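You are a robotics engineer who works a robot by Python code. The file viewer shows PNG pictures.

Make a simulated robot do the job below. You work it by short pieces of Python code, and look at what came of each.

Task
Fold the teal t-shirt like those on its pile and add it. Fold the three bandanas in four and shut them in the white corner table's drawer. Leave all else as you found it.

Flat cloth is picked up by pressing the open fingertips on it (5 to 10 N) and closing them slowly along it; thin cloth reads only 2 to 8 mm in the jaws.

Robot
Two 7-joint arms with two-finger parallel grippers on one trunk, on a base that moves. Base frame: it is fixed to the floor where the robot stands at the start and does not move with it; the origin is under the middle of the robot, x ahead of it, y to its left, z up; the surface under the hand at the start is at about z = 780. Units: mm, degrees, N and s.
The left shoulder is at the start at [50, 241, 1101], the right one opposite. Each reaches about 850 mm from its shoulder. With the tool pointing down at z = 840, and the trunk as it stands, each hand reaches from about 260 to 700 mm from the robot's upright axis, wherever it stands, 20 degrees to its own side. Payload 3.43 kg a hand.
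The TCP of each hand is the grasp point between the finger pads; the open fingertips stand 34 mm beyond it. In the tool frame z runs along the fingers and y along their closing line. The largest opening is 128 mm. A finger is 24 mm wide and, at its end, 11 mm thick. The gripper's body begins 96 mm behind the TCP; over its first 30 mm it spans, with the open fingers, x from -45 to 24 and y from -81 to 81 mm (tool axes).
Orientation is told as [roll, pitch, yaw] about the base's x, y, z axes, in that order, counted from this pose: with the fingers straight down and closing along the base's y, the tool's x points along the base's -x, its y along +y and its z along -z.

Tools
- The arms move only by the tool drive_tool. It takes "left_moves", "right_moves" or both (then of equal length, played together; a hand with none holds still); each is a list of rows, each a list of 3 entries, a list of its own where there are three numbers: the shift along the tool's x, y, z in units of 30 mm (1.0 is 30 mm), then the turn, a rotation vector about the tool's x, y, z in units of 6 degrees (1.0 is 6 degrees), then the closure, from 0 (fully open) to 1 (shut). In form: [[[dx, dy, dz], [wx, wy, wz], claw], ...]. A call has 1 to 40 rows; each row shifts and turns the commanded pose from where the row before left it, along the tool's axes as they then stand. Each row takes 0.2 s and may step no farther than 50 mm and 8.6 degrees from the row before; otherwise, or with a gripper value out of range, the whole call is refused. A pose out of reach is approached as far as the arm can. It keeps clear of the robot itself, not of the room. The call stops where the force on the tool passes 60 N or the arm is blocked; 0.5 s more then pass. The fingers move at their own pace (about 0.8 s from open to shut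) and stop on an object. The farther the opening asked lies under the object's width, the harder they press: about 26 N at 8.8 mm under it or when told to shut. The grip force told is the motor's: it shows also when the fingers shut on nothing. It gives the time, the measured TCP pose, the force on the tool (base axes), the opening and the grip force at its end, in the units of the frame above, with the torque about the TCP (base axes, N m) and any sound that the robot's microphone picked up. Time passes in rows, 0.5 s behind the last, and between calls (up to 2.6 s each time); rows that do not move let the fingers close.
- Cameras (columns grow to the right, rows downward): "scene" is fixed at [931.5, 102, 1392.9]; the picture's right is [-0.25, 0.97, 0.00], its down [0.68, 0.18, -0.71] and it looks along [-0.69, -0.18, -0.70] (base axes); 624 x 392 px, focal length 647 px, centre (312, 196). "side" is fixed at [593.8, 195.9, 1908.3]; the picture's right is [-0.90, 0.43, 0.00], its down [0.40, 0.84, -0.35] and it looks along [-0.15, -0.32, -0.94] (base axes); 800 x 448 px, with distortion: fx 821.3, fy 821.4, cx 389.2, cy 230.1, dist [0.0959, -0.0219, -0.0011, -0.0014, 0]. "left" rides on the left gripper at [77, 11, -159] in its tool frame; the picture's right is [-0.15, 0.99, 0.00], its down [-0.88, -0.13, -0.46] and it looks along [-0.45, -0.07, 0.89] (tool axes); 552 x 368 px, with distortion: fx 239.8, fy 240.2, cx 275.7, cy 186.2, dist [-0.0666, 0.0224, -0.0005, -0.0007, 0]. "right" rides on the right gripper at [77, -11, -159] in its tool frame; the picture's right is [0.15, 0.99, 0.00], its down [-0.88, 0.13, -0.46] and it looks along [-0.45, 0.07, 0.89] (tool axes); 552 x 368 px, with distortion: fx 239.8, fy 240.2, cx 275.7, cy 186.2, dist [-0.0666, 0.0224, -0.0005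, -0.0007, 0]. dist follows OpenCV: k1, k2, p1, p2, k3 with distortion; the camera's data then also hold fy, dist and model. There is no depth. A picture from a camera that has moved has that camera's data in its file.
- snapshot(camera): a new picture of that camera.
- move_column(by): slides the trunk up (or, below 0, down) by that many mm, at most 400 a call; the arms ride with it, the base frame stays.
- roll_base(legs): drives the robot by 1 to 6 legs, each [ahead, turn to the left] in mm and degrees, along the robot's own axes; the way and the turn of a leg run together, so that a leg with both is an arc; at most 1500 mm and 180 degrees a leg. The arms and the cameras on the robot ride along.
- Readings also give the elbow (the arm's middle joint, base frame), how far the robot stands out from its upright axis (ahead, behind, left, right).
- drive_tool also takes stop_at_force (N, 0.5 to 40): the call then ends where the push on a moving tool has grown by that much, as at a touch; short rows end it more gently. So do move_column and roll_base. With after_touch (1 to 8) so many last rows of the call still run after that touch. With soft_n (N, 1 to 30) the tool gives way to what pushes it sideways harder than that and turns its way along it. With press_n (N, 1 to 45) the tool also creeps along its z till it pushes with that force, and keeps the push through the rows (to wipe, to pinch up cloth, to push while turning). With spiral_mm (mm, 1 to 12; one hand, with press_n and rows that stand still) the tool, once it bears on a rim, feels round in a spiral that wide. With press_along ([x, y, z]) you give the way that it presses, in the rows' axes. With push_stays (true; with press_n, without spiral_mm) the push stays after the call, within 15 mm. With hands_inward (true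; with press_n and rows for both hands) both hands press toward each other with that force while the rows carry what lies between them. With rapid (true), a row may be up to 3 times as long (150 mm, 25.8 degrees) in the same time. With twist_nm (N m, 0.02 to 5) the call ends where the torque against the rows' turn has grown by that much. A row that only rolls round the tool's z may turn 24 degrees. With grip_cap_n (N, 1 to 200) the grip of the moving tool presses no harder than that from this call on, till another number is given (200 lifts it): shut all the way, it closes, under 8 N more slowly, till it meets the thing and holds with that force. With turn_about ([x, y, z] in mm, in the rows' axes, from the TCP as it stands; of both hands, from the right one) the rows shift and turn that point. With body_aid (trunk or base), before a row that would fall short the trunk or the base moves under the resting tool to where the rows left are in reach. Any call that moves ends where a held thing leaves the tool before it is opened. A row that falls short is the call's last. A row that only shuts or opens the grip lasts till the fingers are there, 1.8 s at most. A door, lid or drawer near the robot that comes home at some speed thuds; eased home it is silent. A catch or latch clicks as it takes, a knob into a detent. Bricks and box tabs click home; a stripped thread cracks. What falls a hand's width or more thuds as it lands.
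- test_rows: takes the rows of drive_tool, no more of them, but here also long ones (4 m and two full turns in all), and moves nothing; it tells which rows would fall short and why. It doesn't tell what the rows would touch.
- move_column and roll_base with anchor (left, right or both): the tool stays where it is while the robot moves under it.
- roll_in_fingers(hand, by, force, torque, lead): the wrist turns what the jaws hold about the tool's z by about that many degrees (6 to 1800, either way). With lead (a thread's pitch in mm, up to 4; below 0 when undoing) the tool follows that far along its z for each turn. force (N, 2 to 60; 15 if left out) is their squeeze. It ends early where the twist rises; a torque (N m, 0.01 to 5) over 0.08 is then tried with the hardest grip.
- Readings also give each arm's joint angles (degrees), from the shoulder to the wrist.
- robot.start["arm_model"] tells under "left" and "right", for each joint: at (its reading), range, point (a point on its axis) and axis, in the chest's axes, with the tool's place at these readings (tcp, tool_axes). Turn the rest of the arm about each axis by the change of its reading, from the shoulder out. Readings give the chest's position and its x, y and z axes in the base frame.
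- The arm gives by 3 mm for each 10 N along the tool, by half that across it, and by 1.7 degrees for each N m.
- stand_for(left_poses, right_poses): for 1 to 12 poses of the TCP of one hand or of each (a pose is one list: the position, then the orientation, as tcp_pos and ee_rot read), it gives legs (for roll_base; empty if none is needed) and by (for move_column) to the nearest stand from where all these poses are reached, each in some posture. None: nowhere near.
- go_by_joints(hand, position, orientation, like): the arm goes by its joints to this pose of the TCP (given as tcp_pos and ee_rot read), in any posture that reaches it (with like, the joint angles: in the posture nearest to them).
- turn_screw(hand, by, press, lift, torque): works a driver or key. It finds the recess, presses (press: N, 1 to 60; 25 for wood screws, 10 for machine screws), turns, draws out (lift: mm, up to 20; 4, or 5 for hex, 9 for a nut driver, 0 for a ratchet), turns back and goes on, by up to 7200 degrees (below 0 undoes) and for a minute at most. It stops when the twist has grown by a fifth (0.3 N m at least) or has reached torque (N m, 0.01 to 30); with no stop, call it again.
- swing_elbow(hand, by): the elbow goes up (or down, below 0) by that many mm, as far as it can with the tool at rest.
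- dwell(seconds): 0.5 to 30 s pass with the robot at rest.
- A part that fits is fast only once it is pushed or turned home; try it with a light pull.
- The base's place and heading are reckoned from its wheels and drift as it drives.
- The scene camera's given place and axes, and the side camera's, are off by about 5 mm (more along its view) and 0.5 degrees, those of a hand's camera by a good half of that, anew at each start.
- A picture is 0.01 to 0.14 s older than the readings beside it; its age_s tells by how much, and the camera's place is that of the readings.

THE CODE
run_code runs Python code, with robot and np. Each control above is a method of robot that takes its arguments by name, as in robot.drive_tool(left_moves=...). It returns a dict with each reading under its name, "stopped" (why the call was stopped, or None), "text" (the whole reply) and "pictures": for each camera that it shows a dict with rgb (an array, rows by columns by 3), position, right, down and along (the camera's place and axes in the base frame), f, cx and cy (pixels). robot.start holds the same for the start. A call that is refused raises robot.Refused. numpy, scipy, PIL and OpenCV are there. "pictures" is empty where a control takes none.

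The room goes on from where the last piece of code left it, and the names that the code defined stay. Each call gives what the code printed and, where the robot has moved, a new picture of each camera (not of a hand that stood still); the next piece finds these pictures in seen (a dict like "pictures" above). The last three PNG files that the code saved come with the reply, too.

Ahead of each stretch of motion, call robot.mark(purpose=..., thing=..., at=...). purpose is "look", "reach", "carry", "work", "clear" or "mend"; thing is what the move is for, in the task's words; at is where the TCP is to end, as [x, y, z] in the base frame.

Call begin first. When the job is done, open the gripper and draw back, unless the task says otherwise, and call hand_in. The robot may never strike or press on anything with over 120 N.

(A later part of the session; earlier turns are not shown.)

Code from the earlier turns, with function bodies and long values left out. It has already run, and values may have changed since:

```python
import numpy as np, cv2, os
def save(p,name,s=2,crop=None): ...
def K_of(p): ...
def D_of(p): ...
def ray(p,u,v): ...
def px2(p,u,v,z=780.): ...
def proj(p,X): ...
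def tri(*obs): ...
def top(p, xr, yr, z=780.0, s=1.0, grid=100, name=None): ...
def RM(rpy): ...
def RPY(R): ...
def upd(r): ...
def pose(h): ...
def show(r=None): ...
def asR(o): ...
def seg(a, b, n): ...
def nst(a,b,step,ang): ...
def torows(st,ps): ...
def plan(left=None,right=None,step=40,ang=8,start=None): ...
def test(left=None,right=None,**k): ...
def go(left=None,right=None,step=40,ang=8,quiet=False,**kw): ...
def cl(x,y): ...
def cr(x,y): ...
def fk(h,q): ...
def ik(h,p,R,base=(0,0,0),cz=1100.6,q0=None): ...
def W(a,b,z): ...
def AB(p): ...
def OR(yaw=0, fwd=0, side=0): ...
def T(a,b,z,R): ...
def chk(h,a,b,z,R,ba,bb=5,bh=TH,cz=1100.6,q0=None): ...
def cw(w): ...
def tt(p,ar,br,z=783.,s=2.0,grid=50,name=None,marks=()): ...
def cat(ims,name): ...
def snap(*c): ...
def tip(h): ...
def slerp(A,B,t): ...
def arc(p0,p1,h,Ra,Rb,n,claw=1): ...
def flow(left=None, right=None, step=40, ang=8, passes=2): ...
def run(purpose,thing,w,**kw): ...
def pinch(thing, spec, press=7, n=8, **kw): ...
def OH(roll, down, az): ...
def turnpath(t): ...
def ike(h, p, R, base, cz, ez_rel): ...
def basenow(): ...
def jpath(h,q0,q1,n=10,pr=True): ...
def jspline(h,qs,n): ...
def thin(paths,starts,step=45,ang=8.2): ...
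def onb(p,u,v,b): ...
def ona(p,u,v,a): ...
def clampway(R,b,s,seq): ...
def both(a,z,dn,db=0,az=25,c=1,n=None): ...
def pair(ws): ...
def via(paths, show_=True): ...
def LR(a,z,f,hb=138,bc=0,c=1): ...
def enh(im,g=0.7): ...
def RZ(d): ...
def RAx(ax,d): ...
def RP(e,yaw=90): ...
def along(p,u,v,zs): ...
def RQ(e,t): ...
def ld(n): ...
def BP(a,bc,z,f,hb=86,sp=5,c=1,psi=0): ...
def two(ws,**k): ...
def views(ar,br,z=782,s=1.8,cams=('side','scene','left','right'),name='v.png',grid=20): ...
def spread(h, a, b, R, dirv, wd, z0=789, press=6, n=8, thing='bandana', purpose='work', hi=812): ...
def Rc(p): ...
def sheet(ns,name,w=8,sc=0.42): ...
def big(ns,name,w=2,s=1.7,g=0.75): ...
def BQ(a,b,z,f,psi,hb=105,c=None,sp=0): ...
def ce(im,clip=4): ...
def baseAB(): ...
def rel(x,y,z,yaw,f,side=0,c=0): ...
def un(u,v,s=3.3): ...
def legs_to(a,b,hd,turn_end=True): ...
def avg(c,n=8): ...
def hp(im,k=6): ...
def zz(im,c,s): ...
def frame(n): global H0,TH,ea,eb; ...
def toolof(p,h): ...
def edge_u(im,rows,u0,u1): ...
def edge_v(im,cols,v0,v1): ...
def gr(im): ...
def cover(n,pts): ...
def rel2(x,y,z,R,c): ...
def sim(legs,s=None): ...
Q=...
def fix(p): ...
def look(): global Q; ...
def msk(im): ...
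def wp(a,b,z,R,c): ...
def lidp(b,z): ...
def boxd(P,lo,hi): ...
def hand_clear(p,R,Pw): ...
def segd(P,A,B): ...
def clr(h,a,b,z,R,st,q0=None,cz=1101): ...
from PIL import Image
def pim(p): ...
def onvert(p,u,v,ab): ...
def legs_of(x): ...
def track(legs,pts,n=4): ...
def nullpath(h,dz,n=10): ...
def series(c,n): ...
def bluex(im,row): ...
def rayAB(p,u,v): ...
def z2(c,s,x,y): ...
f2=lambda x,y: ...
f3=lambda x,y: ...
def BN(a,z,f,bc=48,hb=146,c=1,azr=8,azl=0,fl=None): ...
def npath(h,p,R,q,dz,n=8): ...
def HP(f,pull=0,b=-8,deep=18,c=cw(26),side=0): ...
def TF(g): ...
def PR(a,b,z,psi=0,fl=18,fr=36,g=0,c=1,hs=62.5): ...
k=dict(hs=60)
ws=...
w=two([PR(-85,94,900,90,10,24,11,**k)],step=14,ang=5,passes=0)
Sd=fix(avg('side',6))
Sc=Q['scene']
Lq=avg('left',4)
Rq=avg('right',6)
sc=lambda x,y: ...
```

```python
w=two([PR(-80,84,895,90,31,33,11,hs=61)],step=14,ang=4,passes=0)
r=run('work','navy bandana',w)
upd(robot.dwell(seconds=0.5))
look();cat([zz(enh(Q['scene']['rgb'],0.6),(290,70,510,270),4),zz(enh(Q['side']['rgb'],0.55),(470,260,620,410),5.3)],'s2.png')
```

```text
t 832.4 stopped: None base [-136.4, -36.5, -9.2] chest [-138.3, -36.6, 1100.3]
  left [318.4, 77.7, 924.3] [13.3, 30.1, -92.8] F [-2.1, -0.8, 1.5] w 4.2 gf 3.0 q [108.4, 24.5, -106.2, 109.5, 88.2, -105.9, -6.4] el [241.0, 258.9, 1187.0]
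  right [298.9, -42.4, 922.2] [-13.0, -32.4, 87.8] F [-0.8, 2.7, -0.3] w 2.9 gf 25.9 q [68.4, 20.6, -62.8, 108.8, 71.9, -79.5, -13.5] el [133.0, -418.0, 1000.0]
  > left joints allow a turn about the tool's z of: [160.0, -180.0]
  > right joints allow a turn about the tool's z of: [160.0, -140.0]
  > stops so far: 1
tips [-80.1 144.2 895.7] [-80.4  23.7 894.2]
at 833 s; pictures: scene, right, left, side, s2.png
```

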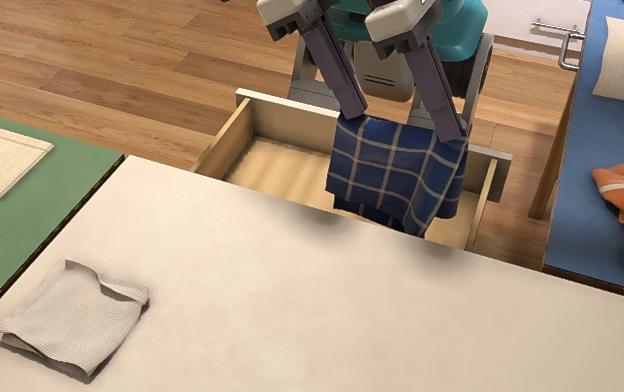

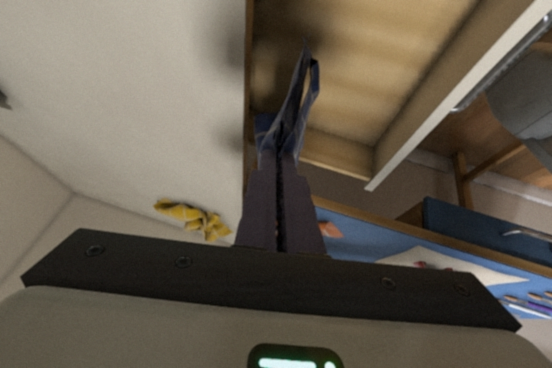

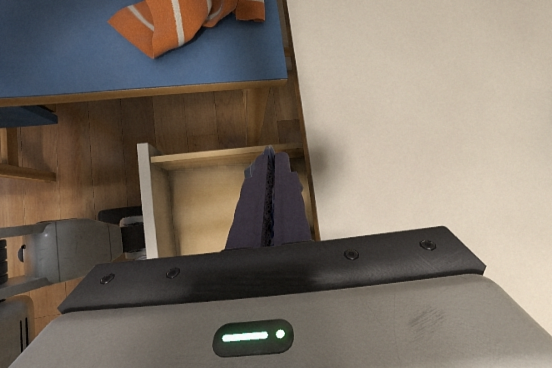

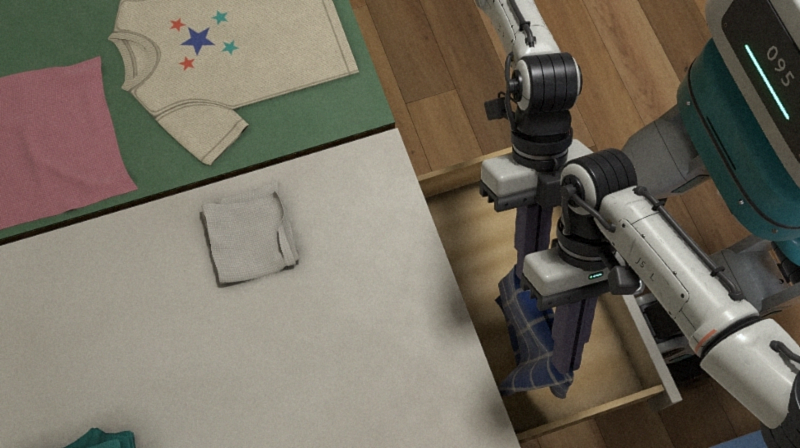

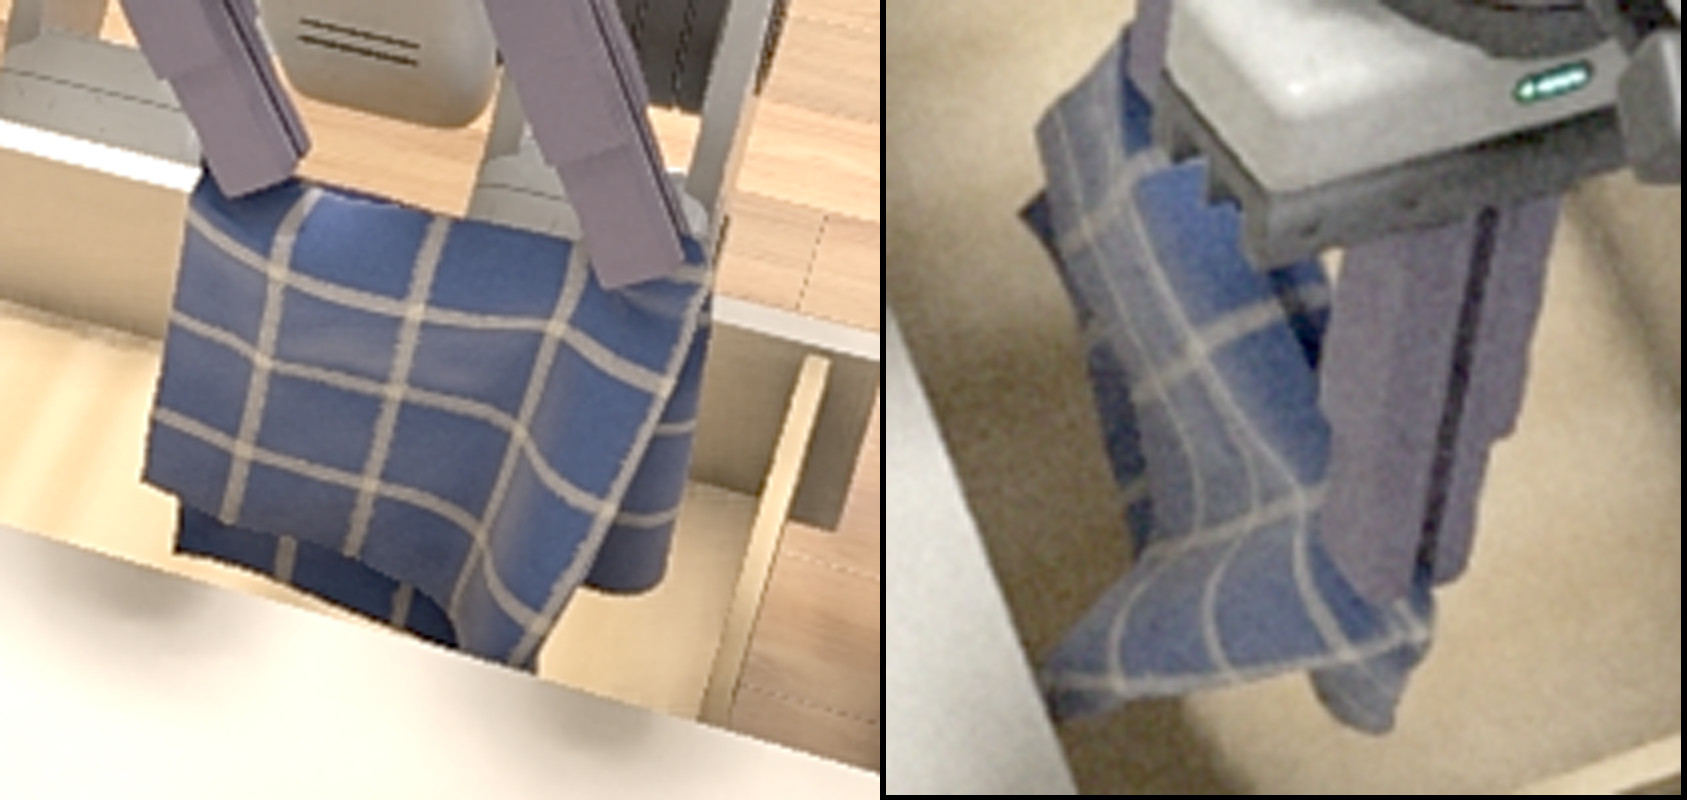

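```python
k=dict(hs=60.5)
ws=[PR(-62,88,858,90,31,33,11,**k),PR(-32,92,838,90,31,33,11,**k),PR(-28,92,826,90,31,33,11,**k),PR(-68,90,812,90,31,33,12,**k),PR(-130,86,754,90,29,33,13,**k),PR(-184,84,694,90,26,32,14,**k)]
w=two(ws,step=14,ang=4,passes=1);print(len(w['left']))
r=run('carry','navy bandana',w)
look();cat([zz(enh(Q['scene']['rgb'],0.6),(290,70,510,270),4),zz(enh(Q['side']['rgb'],0.55),(470,230,680,430),4)],'s1.png')
cat([zz(enh(Q['left']['rgb'],0.6),(0,0,552,368),1.6),zz(enh(Q['right']['rgb'],0.6),(0,0,552,368),1.6)],'s4.png')
```

```text
25
t 838.4 stopped: None base [-136.4, -36.5, -9.2] chest [-138.4, -36.5, 1099.5]
  left [214.5, 97.6, 724.4] [15.2, 25.5, -92.3] F [-0.5, 0.4, -1.0] w 4.2 gf 2.9 q [87.2, 21.6, -124.2, 123.5, 63.0, -92.1, 22.7] el [255.0, 244.0, 1074.0]
  right [195.9, -25.6, 721.8] [-16.1, -31.0, 89.6] F [-0.2, -0.1, 0.9] w 2.9 gf 25.5 q [42.7, 25.9, -81.1, 118.7, 36.1, -64.5, -6.3] el [48.0, -430.0, 890.0]
  > left joints allow a turn about the tool's z of: [200.0, -160.0]
  > right joints allow a turn about the tool's z of: [150.0, -150.0]
  > stops so far: 1
tips [-184.6  144.8  694.8] [-183.5   23.2  693.8]
at 838 s; pictures: scene, right, left, side, s1.png, s4.png
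```

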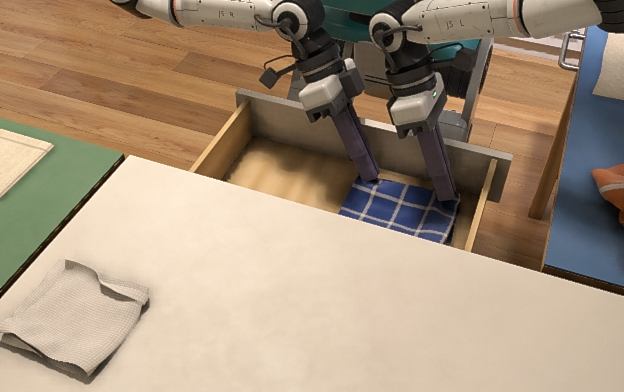

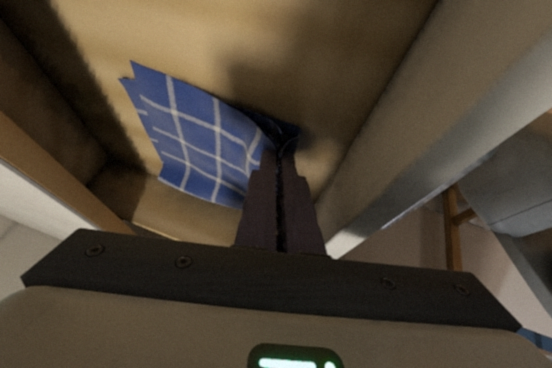

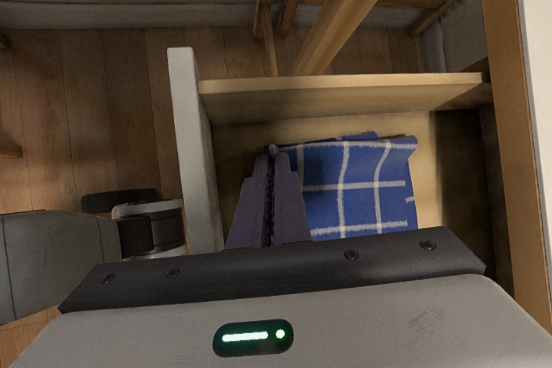

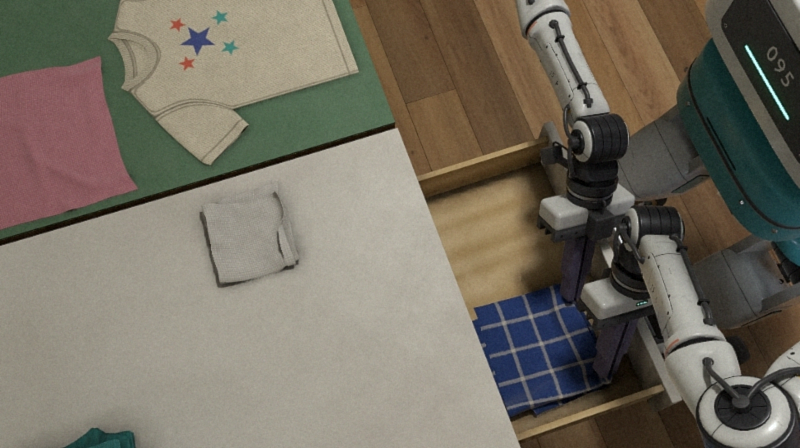

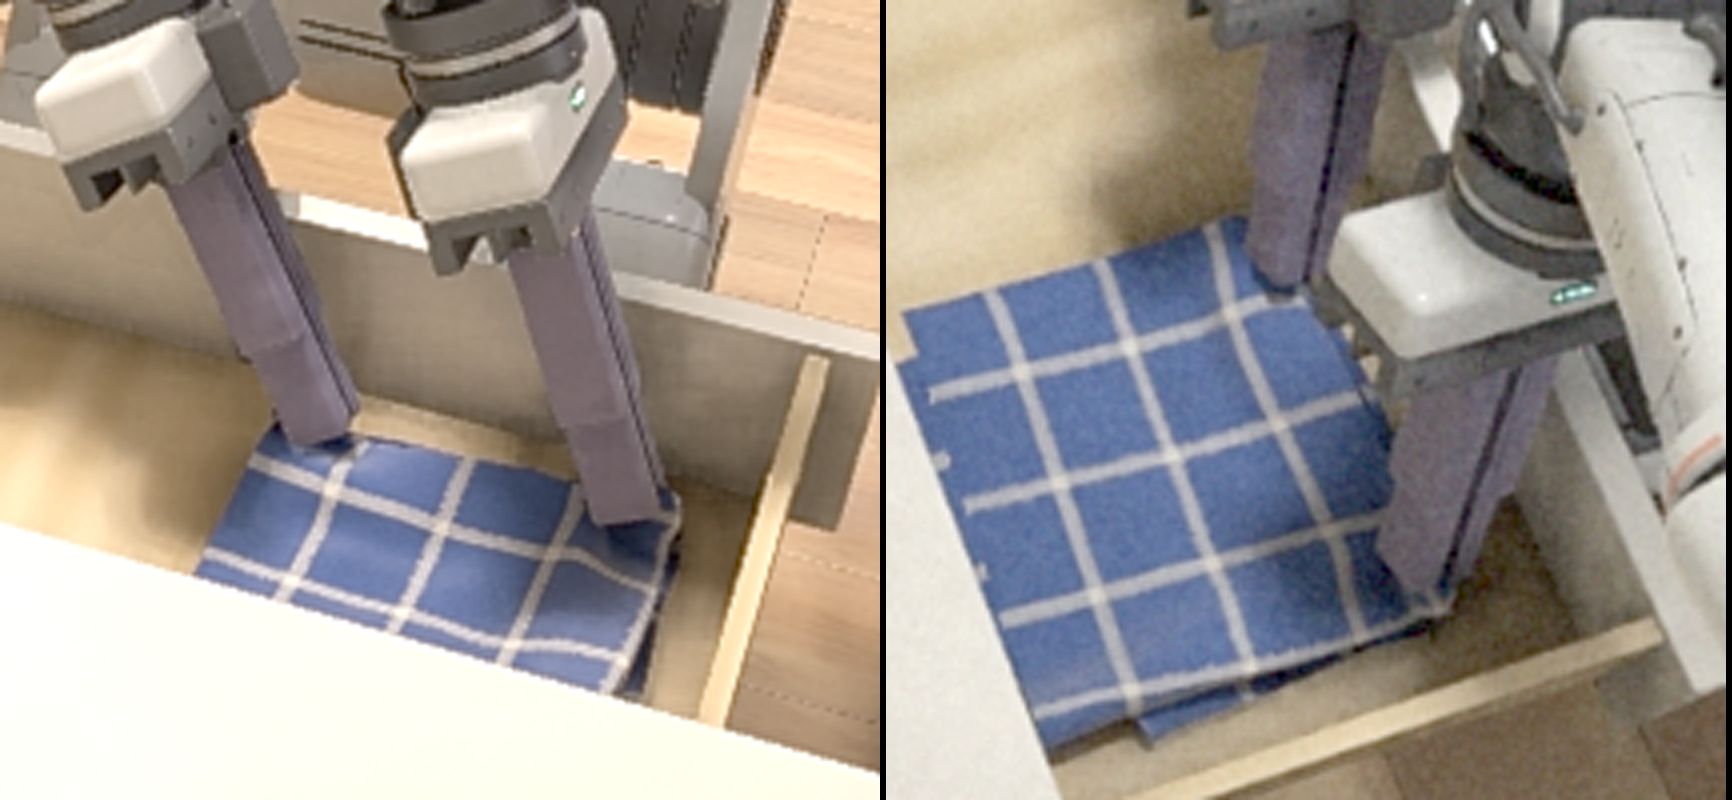

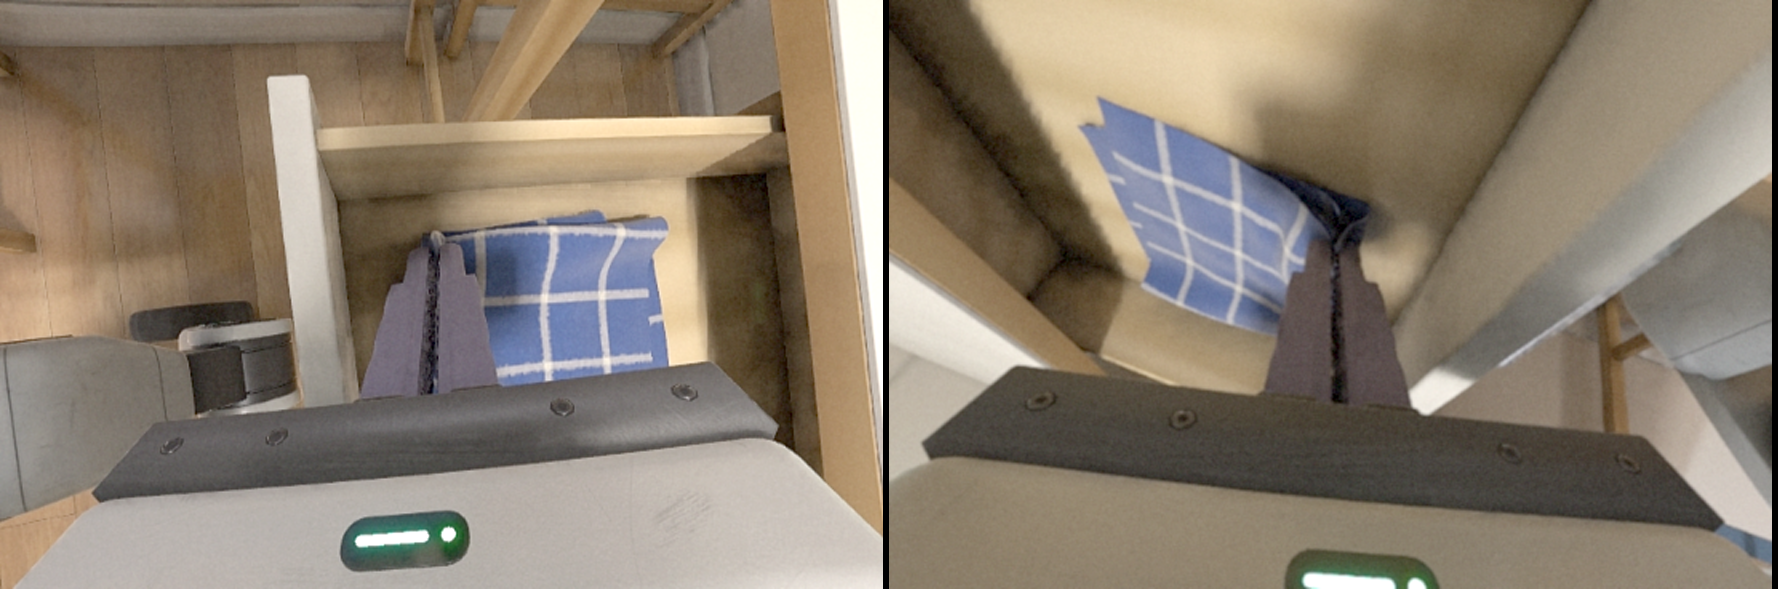

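```python
Lq=avg('left',4);Rq=avg('right',8);Sd=fix(avg('side',4))
print('bottom rib end',along(Lq,377,133,[674,680]),along(Sd,470+(1152-886)/4,230+745/4,[674,680]))
print('top rib end',along(Lq,416,136,[680,690]))
print('top outer corner',along(Rq,131,60.6,[676,682]),along(Sd,470+(905-886)/4,230+312/4,[676,682]))
print('top inner corner',along(Rq,119,78,[676,682]))
print('front wall foot',along(Rq,(1500-889)/1.6,140/1.6,[672]),along(Lq,340/1.6,205/1.6,[672]),'front top inner',along(Lq,315/1.6,130/1.6,[757]))
cat([zz(enh(Rq['rgb'],0.45),(110,50,330,220),4.2),zz(enh(Lq['rgb'],0.5),(240,110,440,240),4.2)],'s3.png')
```

```text
left noise 3.5557996973654293
right noise 2.095549160193
side noise 1.929520727070926
bottom rib end [[-69.0, 169.0, 674.0], [-73.0, 168.0, 680.0]] [[-68.0, 174.0, 674.0], [-67.0, 175.0, 680.0]]
top rib end [[-26.0, 161.0, 680.0], [-35.0, 159.0, 690.0]]
top outer corner [[-49.0, -21.0, 676.0], [-55.0, -27.0, 682.0]] [[-39.0, -7.0, 676.0], [-38.0, -6.0, 682.0]]
top inner corner [[-27.0, 2.0, 676.0], [-34.0, -5.0, 682.0]]
front wall foot [[-235.0, -60.0, 672.0]] [[-236.0, 188.0, 672.0]] front top inner [[-237.0, 194.0, 757.0]]
at 838 s; pictures: s3.png
```

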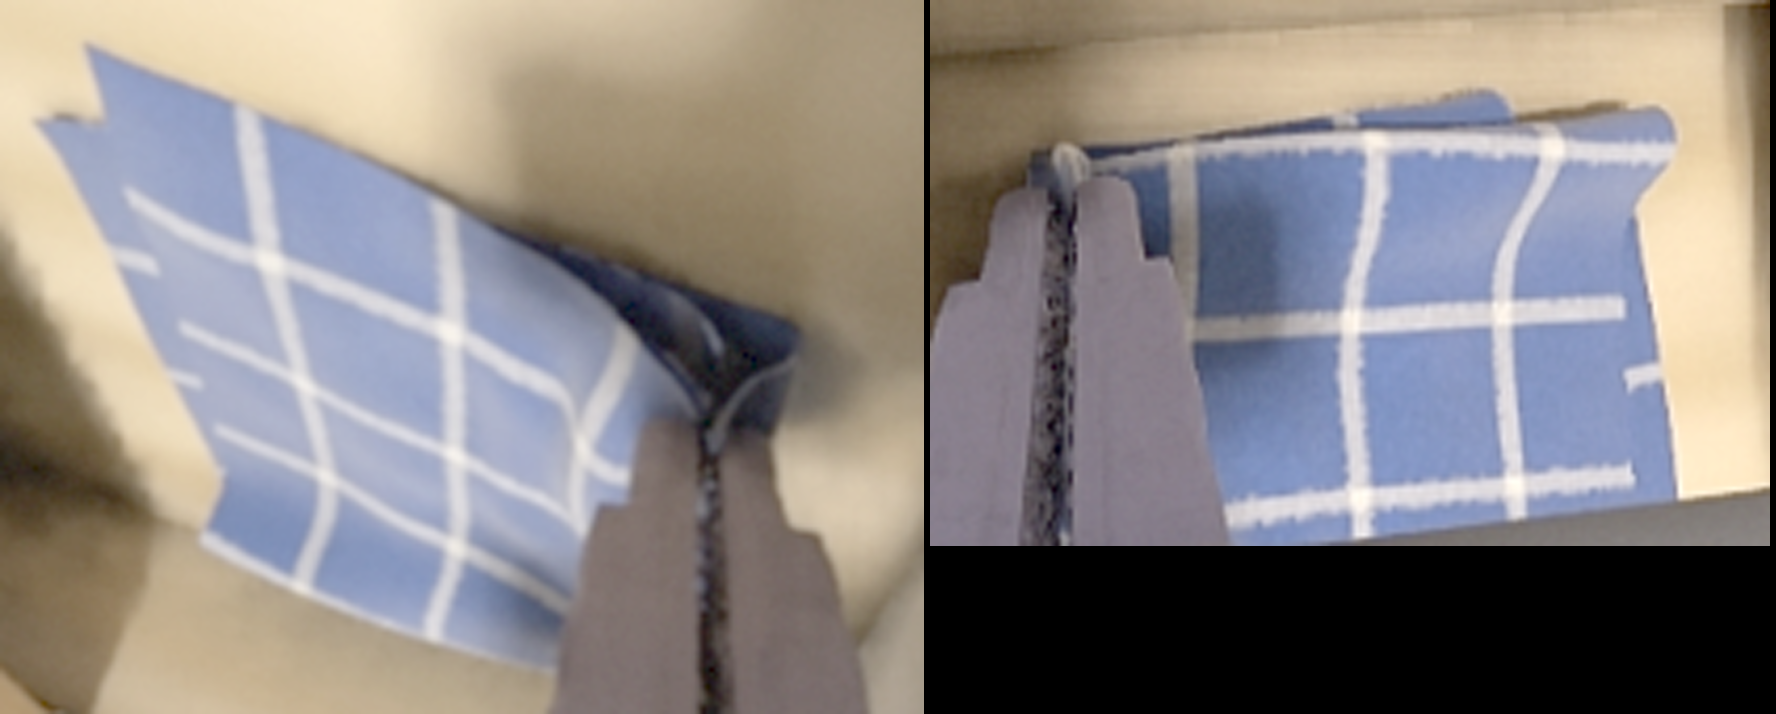

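```python
ws=[PR(-195,84,712,90,26,32,7,**k),PR(-201,84,730,90,26,32,4,**k),PR(-203,84,696,90,25,31,3,**k)]
w=two(ws,step=9,ang=4,passes=0);print(len(w['left']))
r=run('work','navy bandana',w)
Lq=avg('left',3);Rq=avg('right',6);look()
cat([zz(enh(Rq['rgb'],0.45),(110,50,330,220),4.2),zz(enh(Lq['rgb'],0.5),(220,110,440,240),4.2)],'s2.png')
```

```text
10
t 840.9 stopped: None base [-136.4, -36.5, -9.2] chest [-138.4, -36.5, 1099.5]
  left [201.5, 99.6, 725.9] [3.4, 25.0, -98.0] F [0.7, 0.3, -0.8] w 4.2 gf 3.0 q [87.2, 24.6, -120.9, 121.0, 71.9, -89.6, 11.7] el [252.0, 259.0, 1075.0]
  right [180.9, -22.3, 725.3] [-3.9, -30.8, 82.3] F [-0.9, 0.2, 0.6] w 2.9 gf 26.3 q [44.2, 24.4, -78.4, 116.4, 48.6, -68.0, -6.2] el [57.0, -424.0, 894.0]
  > left joints allow a turn about the tool's z of: [190.0, -170.0]
  > right joints allow a turn about the tool's z of: [170.0, -150.0]
  > stops so far: 1
tips [-203.2  143.9  695.1] [-203.7   23.3  696.2]
left noise 2.2094644367313427
right noise 4.088056927270816
at 841 s; pictures: scene, right, left, side, s2.png
```

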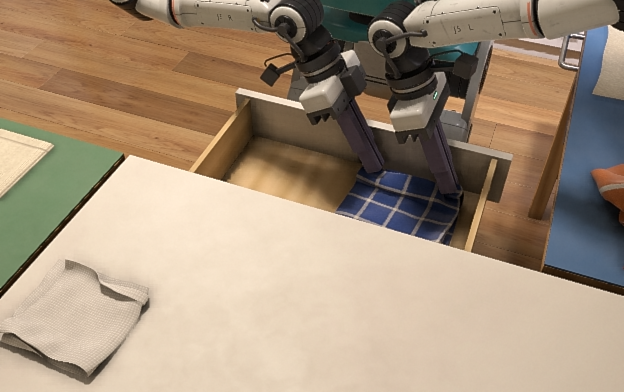

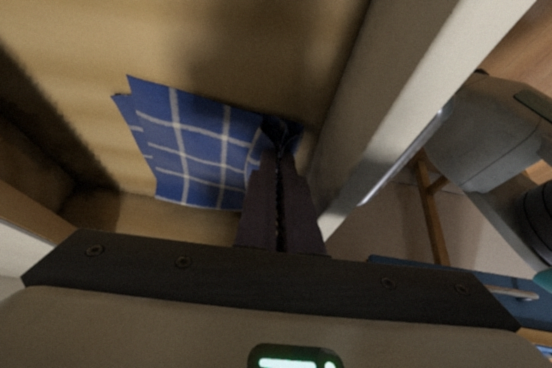

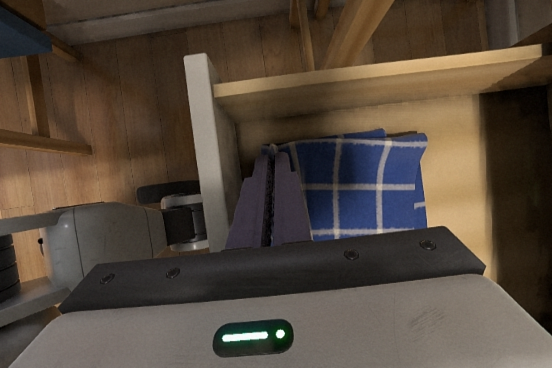

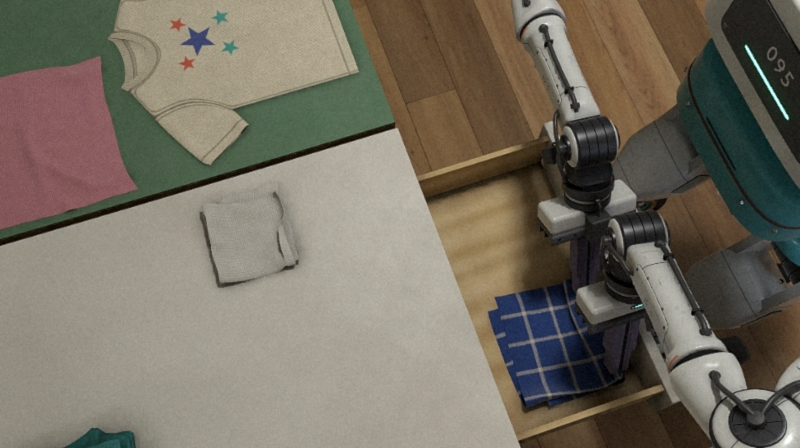

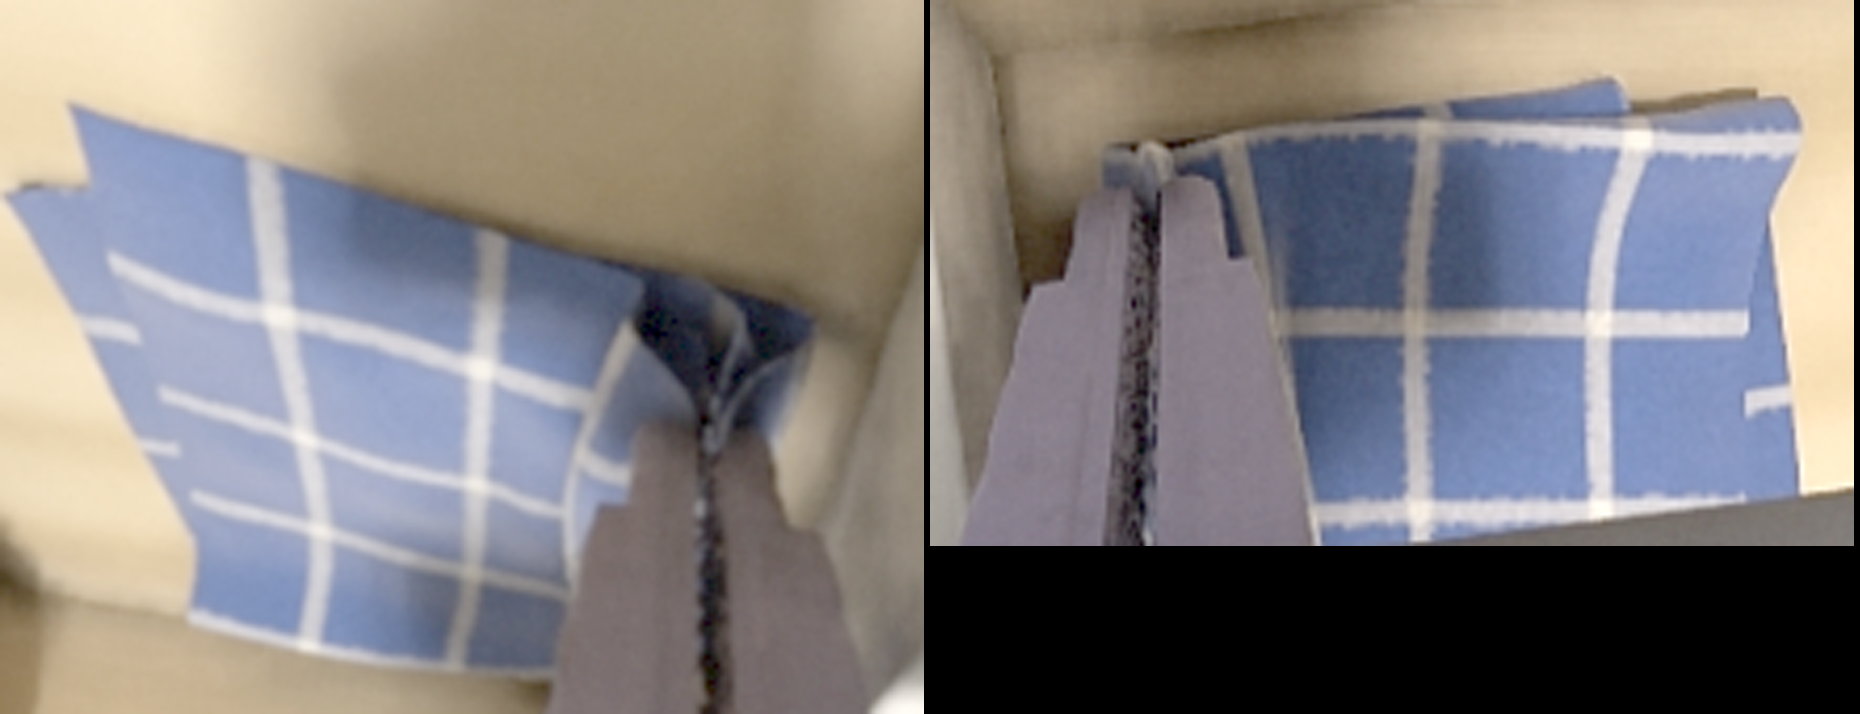

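```python
ws=[PR(-185,84,745,90,27,32,8,**k),PR(-125,86,830,90,30,33,22,**k),PR(-75,88,866,90,31,33,33,**k),PR(-52,88,856,90,31,33,36,**k)]
w=two(ws,step=18,ang=5,passes=1);print(len(w['left']))
r=run('mend','navy bandana',w)
upd(robot.dwell(seconds=0.5))
Lq=avg('left',3);Rq=avg('right',6);look()
cat([zz(enh(Rq['rgb'],0.45),(190,20,400,200),4.2),zz(enh(Lq['rgb'],0.5),(160,80,370,260),4.2)],'s3.png')
```

```text
15
t 844.4 stopped: None base [-136.4, -36.5, -9.2] chest [-138.4, -36.4, 1100.6]
  left [336.6, 80.5, 879.6] [40.4, 24.5, -79.6] F [0.2, -2.2, 0.3] w 3.8 gf 2.8 q [108.7, 20.7, -120.3, 121.3, 66.2, -98.9, 20.5] el [245.0, 240.0, 1186.0]
  right [317.1, -40.6, 878.9] [-40.9, -26.0, 101.9] F [-1.9, 0.4, 0.2] w 2.9 gf 26.1 q [59.9, 23.7, -72.1, 119.3, 37.6, -70.1, -12.6] el [107.0, -429.0, 960.0]
  > left joints allow a turn about the tool's z of: [200.0, -160.0]
  > right joints allow a turn about the tool's z of: [160.0, -140.0]
  > stops so far: 1
tips [-51.4 150.1 856. ] [-51.5  28.4 855.8]
left noise 2.650505727408193
right noise 3.247024850971089
at 845 s; pictures: scene, right, left, side, s3.png
```

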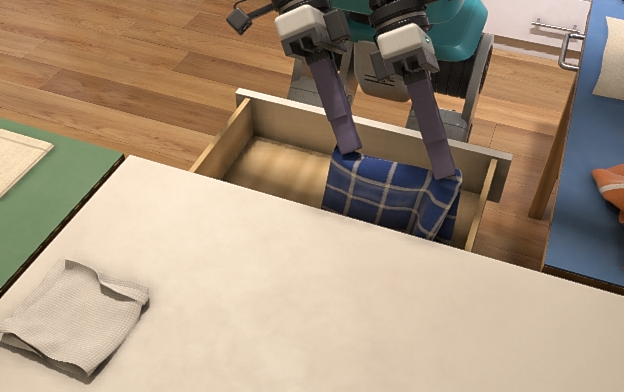

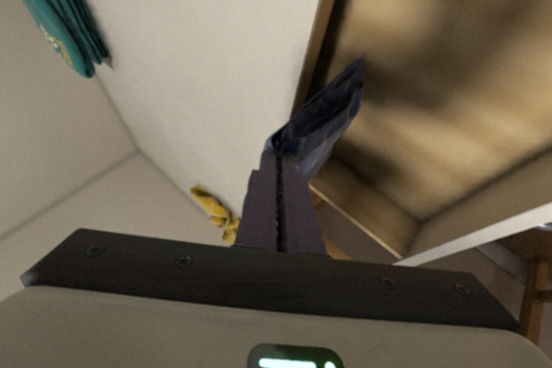

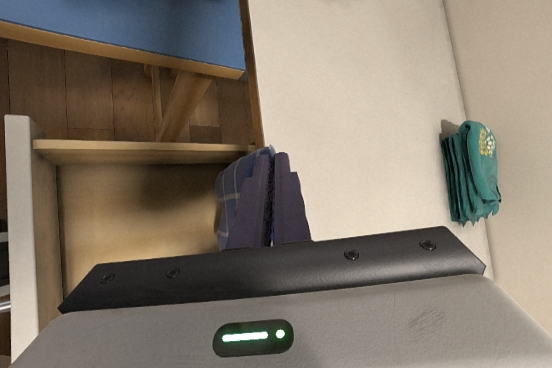

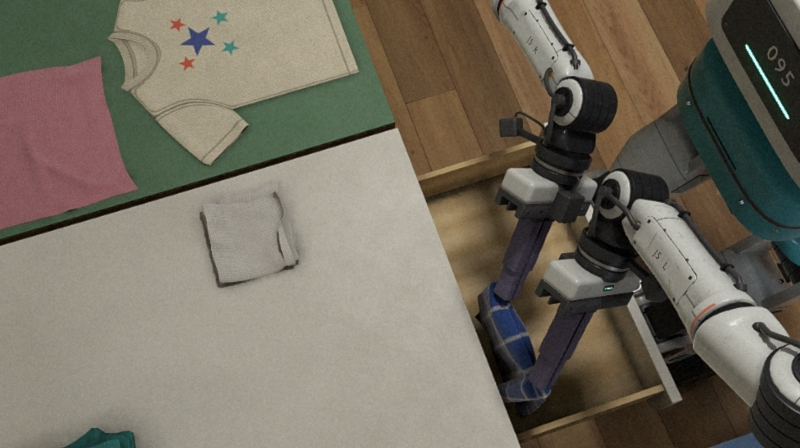

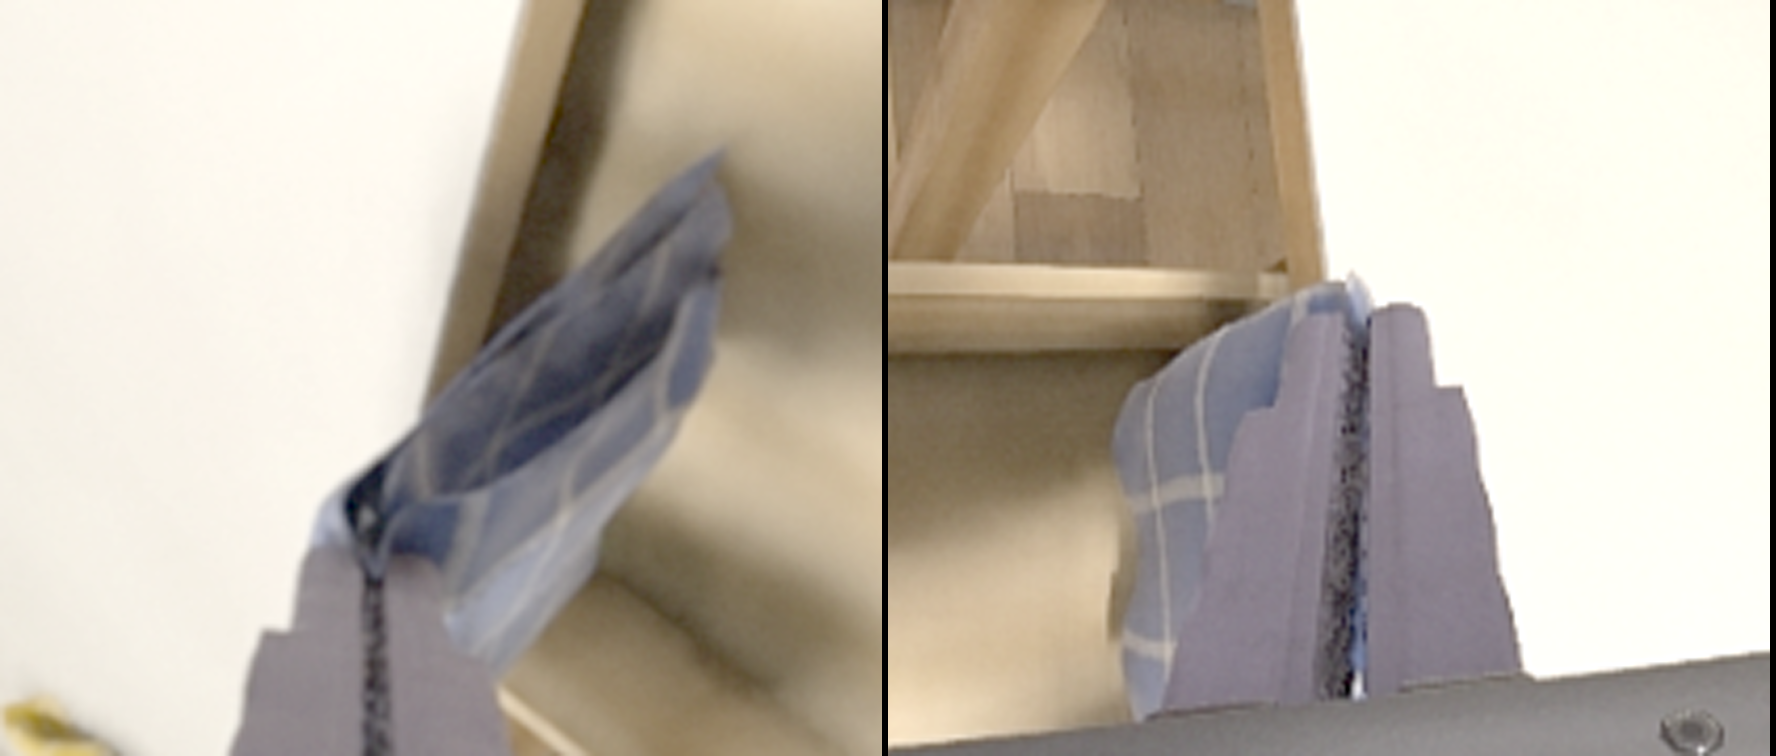

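```python
print(AB(Rq['position']).round(),AB(Lq['position']).round())
for uv in[(725,150),(730,215),(718,275),(715,350),(598,560)]: print(uv,along(Rq,*z2((190,20),4.2,*uv),[730,715,700,685]))
for uv in[(1135,385),(1115,420),(1138,560),(1122,640)]: print(uv,along(Lq,*z2((160,80),4.2,uv[0]-888,uv[1]),[715,700,685]))
```

```text
[-113. -142.  960.] [-164.  117. 1030.]
(725, 150) [[-46.0, -21.0, 730.0], [-41.0, -13.0, 715.0], [-37.0, -5.0, 700.0], [-33.0, 2.0, 685.0]]
(730, 215) [[-53.0, -9.0, 730.0], [-50.0, -0.0, 715.0], [-46.0, 9.0, 700.0], [-42.0, 17.0, 685.0]]
(718, 275) [[-57.0, 6.0, 730.0], [-54.0, 15.0, 715.0], [-50.0, 25.0, 700.0], [-47.0, 35.0, 685.0]]
(715, 350) [[-66.0, 24.0, 730.0], [-62.0, 35.0, 715.0], [-59.0, 45.0, 700.0], [-56.0, 56.0, 685.0]]
(598, 560) [[-65.0, 115.0, 730.0], [-62.0, 131.0, 715.0], [-58.0, 148.0, 700.0], [-55.0, 165.0, 685.0]]
(1135, 385) [[-54.0, 171.0, 715.0], [-48.0, 173.0, 700.0], [-43.0, 176.0, 685.0]]
(1115, 420) [[-62.0, 160.0, 715.0], [-57.0, 162.0, 700.0], [-52.0, 164.0, 685.0]]
(1138, 560) [[-59.0, 114.0, 715.0], [-54.0, 114.0, 700.0], [-49.0, 114.0, 685.0]]
(1122, 640) [[-67.0, 90.0, 715.0], [-62.0, 88.0, 700.0], [-58.0, 87.0, 685.0]]
at 845 s; pictures: none, as the robot has not moved
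```

```python
ws=[PR(-22,90,850,90,31,33,37,**k),PR(-20,90,830,90,31,33,37,**k),PR(-75,88,807,90,31,33,33,**k),PR(-140,86,762,90,30,33,23,**k),PR(-183,84,714,90,27,32,13,**k),PR(-194,84,696,90,26,32,9,**k)]
w=two(ws,step=14,ang=4,passes=1);print(len(w['left']))
r=run('carry','navy bandana',w)
Lq=avg('left',3);Rq=avg('right',6);look()
cat([zz(enh(Rq['rgb'],0.45),(110,50,330,220),4.2),zz(enh(Lq['rgb'],0.5),(220,110,440,240),4.2)],'s2.png')
```

```text
23
t 850.9 stopped: None base [-136.4, -36.5, -9.2] chest [-138.3, -36.5, 1100.1]
  left [206.7, 98.2, 727.3] [9.9, 25.4, -94.9] F [0.0, 0.2, 0.6] w 3.8 gf 2.4 q [90.3, 21.2, -125.6, 123.1, 68.8, -87.9, 19.5] el [256.0, 242.0, 1090.0]
  right [187.9, -22.6, 724.6] [-10.8, -31.7, 86.1] F [-0.6, 0.3, 1.5] w 2.9 gf 25.9 q [43.0, 25.4, -79.8, 118.1, 41.2, -65.6, -5.9] el [51.0, -428.0, 891.0]
  > left joints allow a turn about the tool's z of: [190.0, -170.0]
  > right joints allow a turn about the tool's z of: [160.0, -150.0]
  > stops so far: 1
tips [-194.8  143.8  697. ] [-193.9   24.8  696.2]
left noise 1.280217601176022
right noise 5.090671102270143
at 851 s; pictures: scene, right, left, side, s2.png
```

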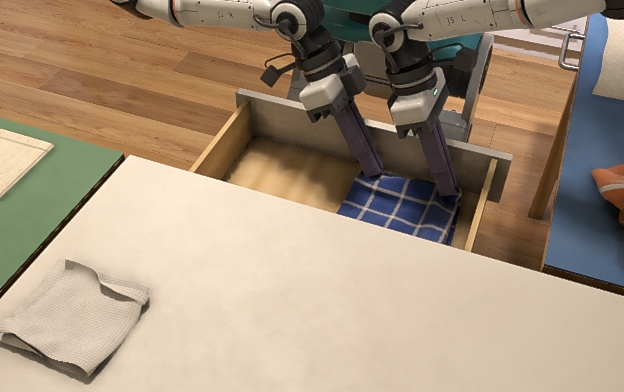

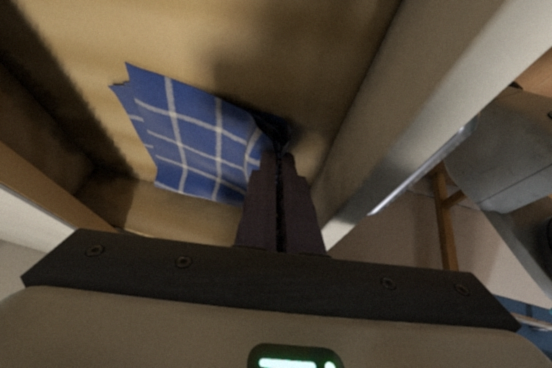

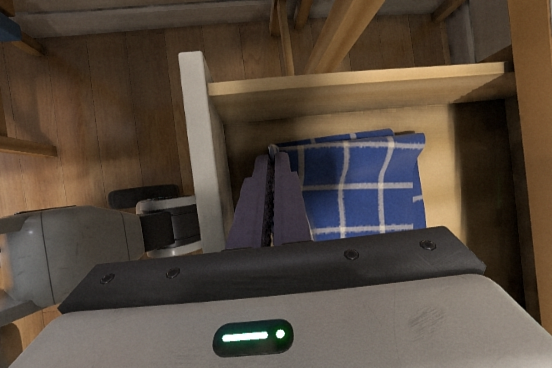

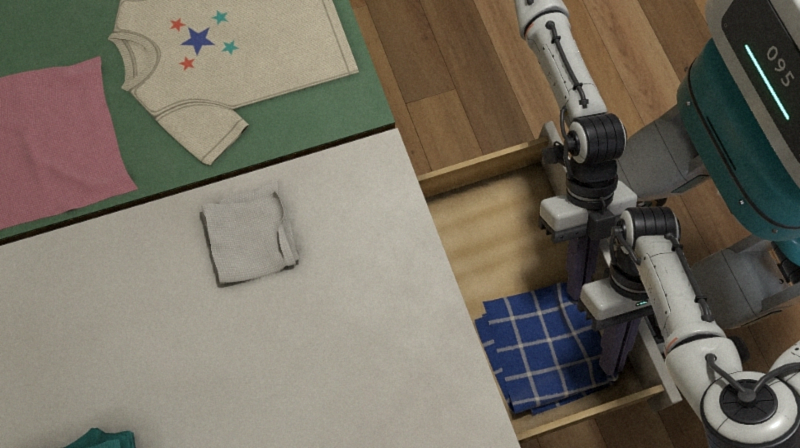

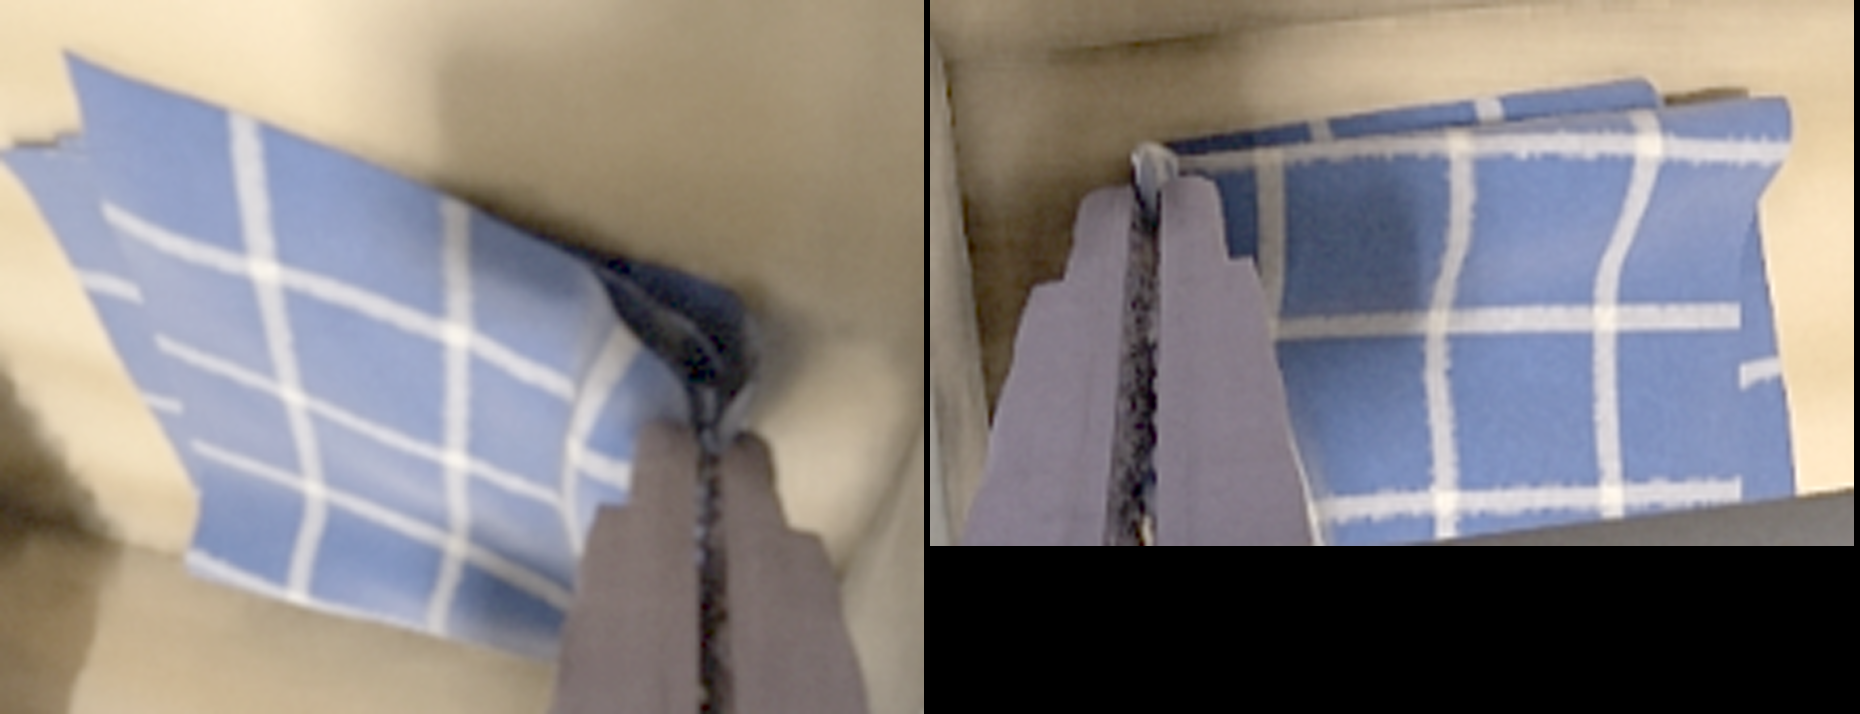

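```python
print('bottom rib end',along(Lq,*z2((220,110),4.2,1655-930,88),[676]),'top rib end',along(Lq,*z2((220,110),4.2,1790-930,120),[690]))
c16=cw(16)
ws=[PR(-194,84,689,90,26,32,8,**k),PR(-192,84,689,90,26,32,7,c=c16,**k),PR(-192,84,689,90,26,32,7,c=c16,**k),PR(-197,80,712,90,25,31,4,c=c16,**k),PR(-190,74,790,90,20,30,5,c=cw(20),hs=66)]
w=dict(left=[x[0]+(n,) for x,n in zip(ws,(1,3,2,3,3))],right=[x[1] for x in ws])
r=run('clear','navy bandana',w,step=30)
Lq=avg('left',3);Rq=avg('right',6);look()
cat([zz(enh(Rq['rgb'],0.5),(60,0,400,240),2.7),zz(enh(Lq['rgb'],0.5),(160,60,480,260),2.7)],'s1.png')
```

```text
bottom rib end [[-69.0, 166.0, 676.0]] top rib end [[-45.0, 153.0, 690.0]]
t 854.0 stopped: None base [-136.4, -36.5, -9.2] chest [-138.3, -36.5, 1100.1]
  left [213.4, 95.9, 821.8] [5.1, 20.0, -97.7] F [0.7, -0.6, -0.4] w 19.2 gf 0.1 q [102.9, 31.1, -115.4, 129.6, 84.4, -89.1, 7.8] el [239.0, 293.0, 1153.0]
  right [191.3, -39.2, 820.0] [-5.4, -29.8, 83.5] F [-1.2, 1.2, -1.5] w 19.8 gf 0.0 q [54.1, 24.8, -71.2, 124.2, 59.6, -78.8, -2.2] el [89.0, -432.0, 936.0]
  > left joints allow a turn about the tool's z of: [180.0, -160.0]
  > right joints allow a turn about the tool's z of: [210.0, -330.0]
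  > stops so far: 1
tips [-189.9  139.5  790. ] [-190.2    7.9  790.6]
left noise 1.6885557611235458
right noise 4.7273708196779065
at 854 s; pictures: scene, right, left, side, s1.png
```

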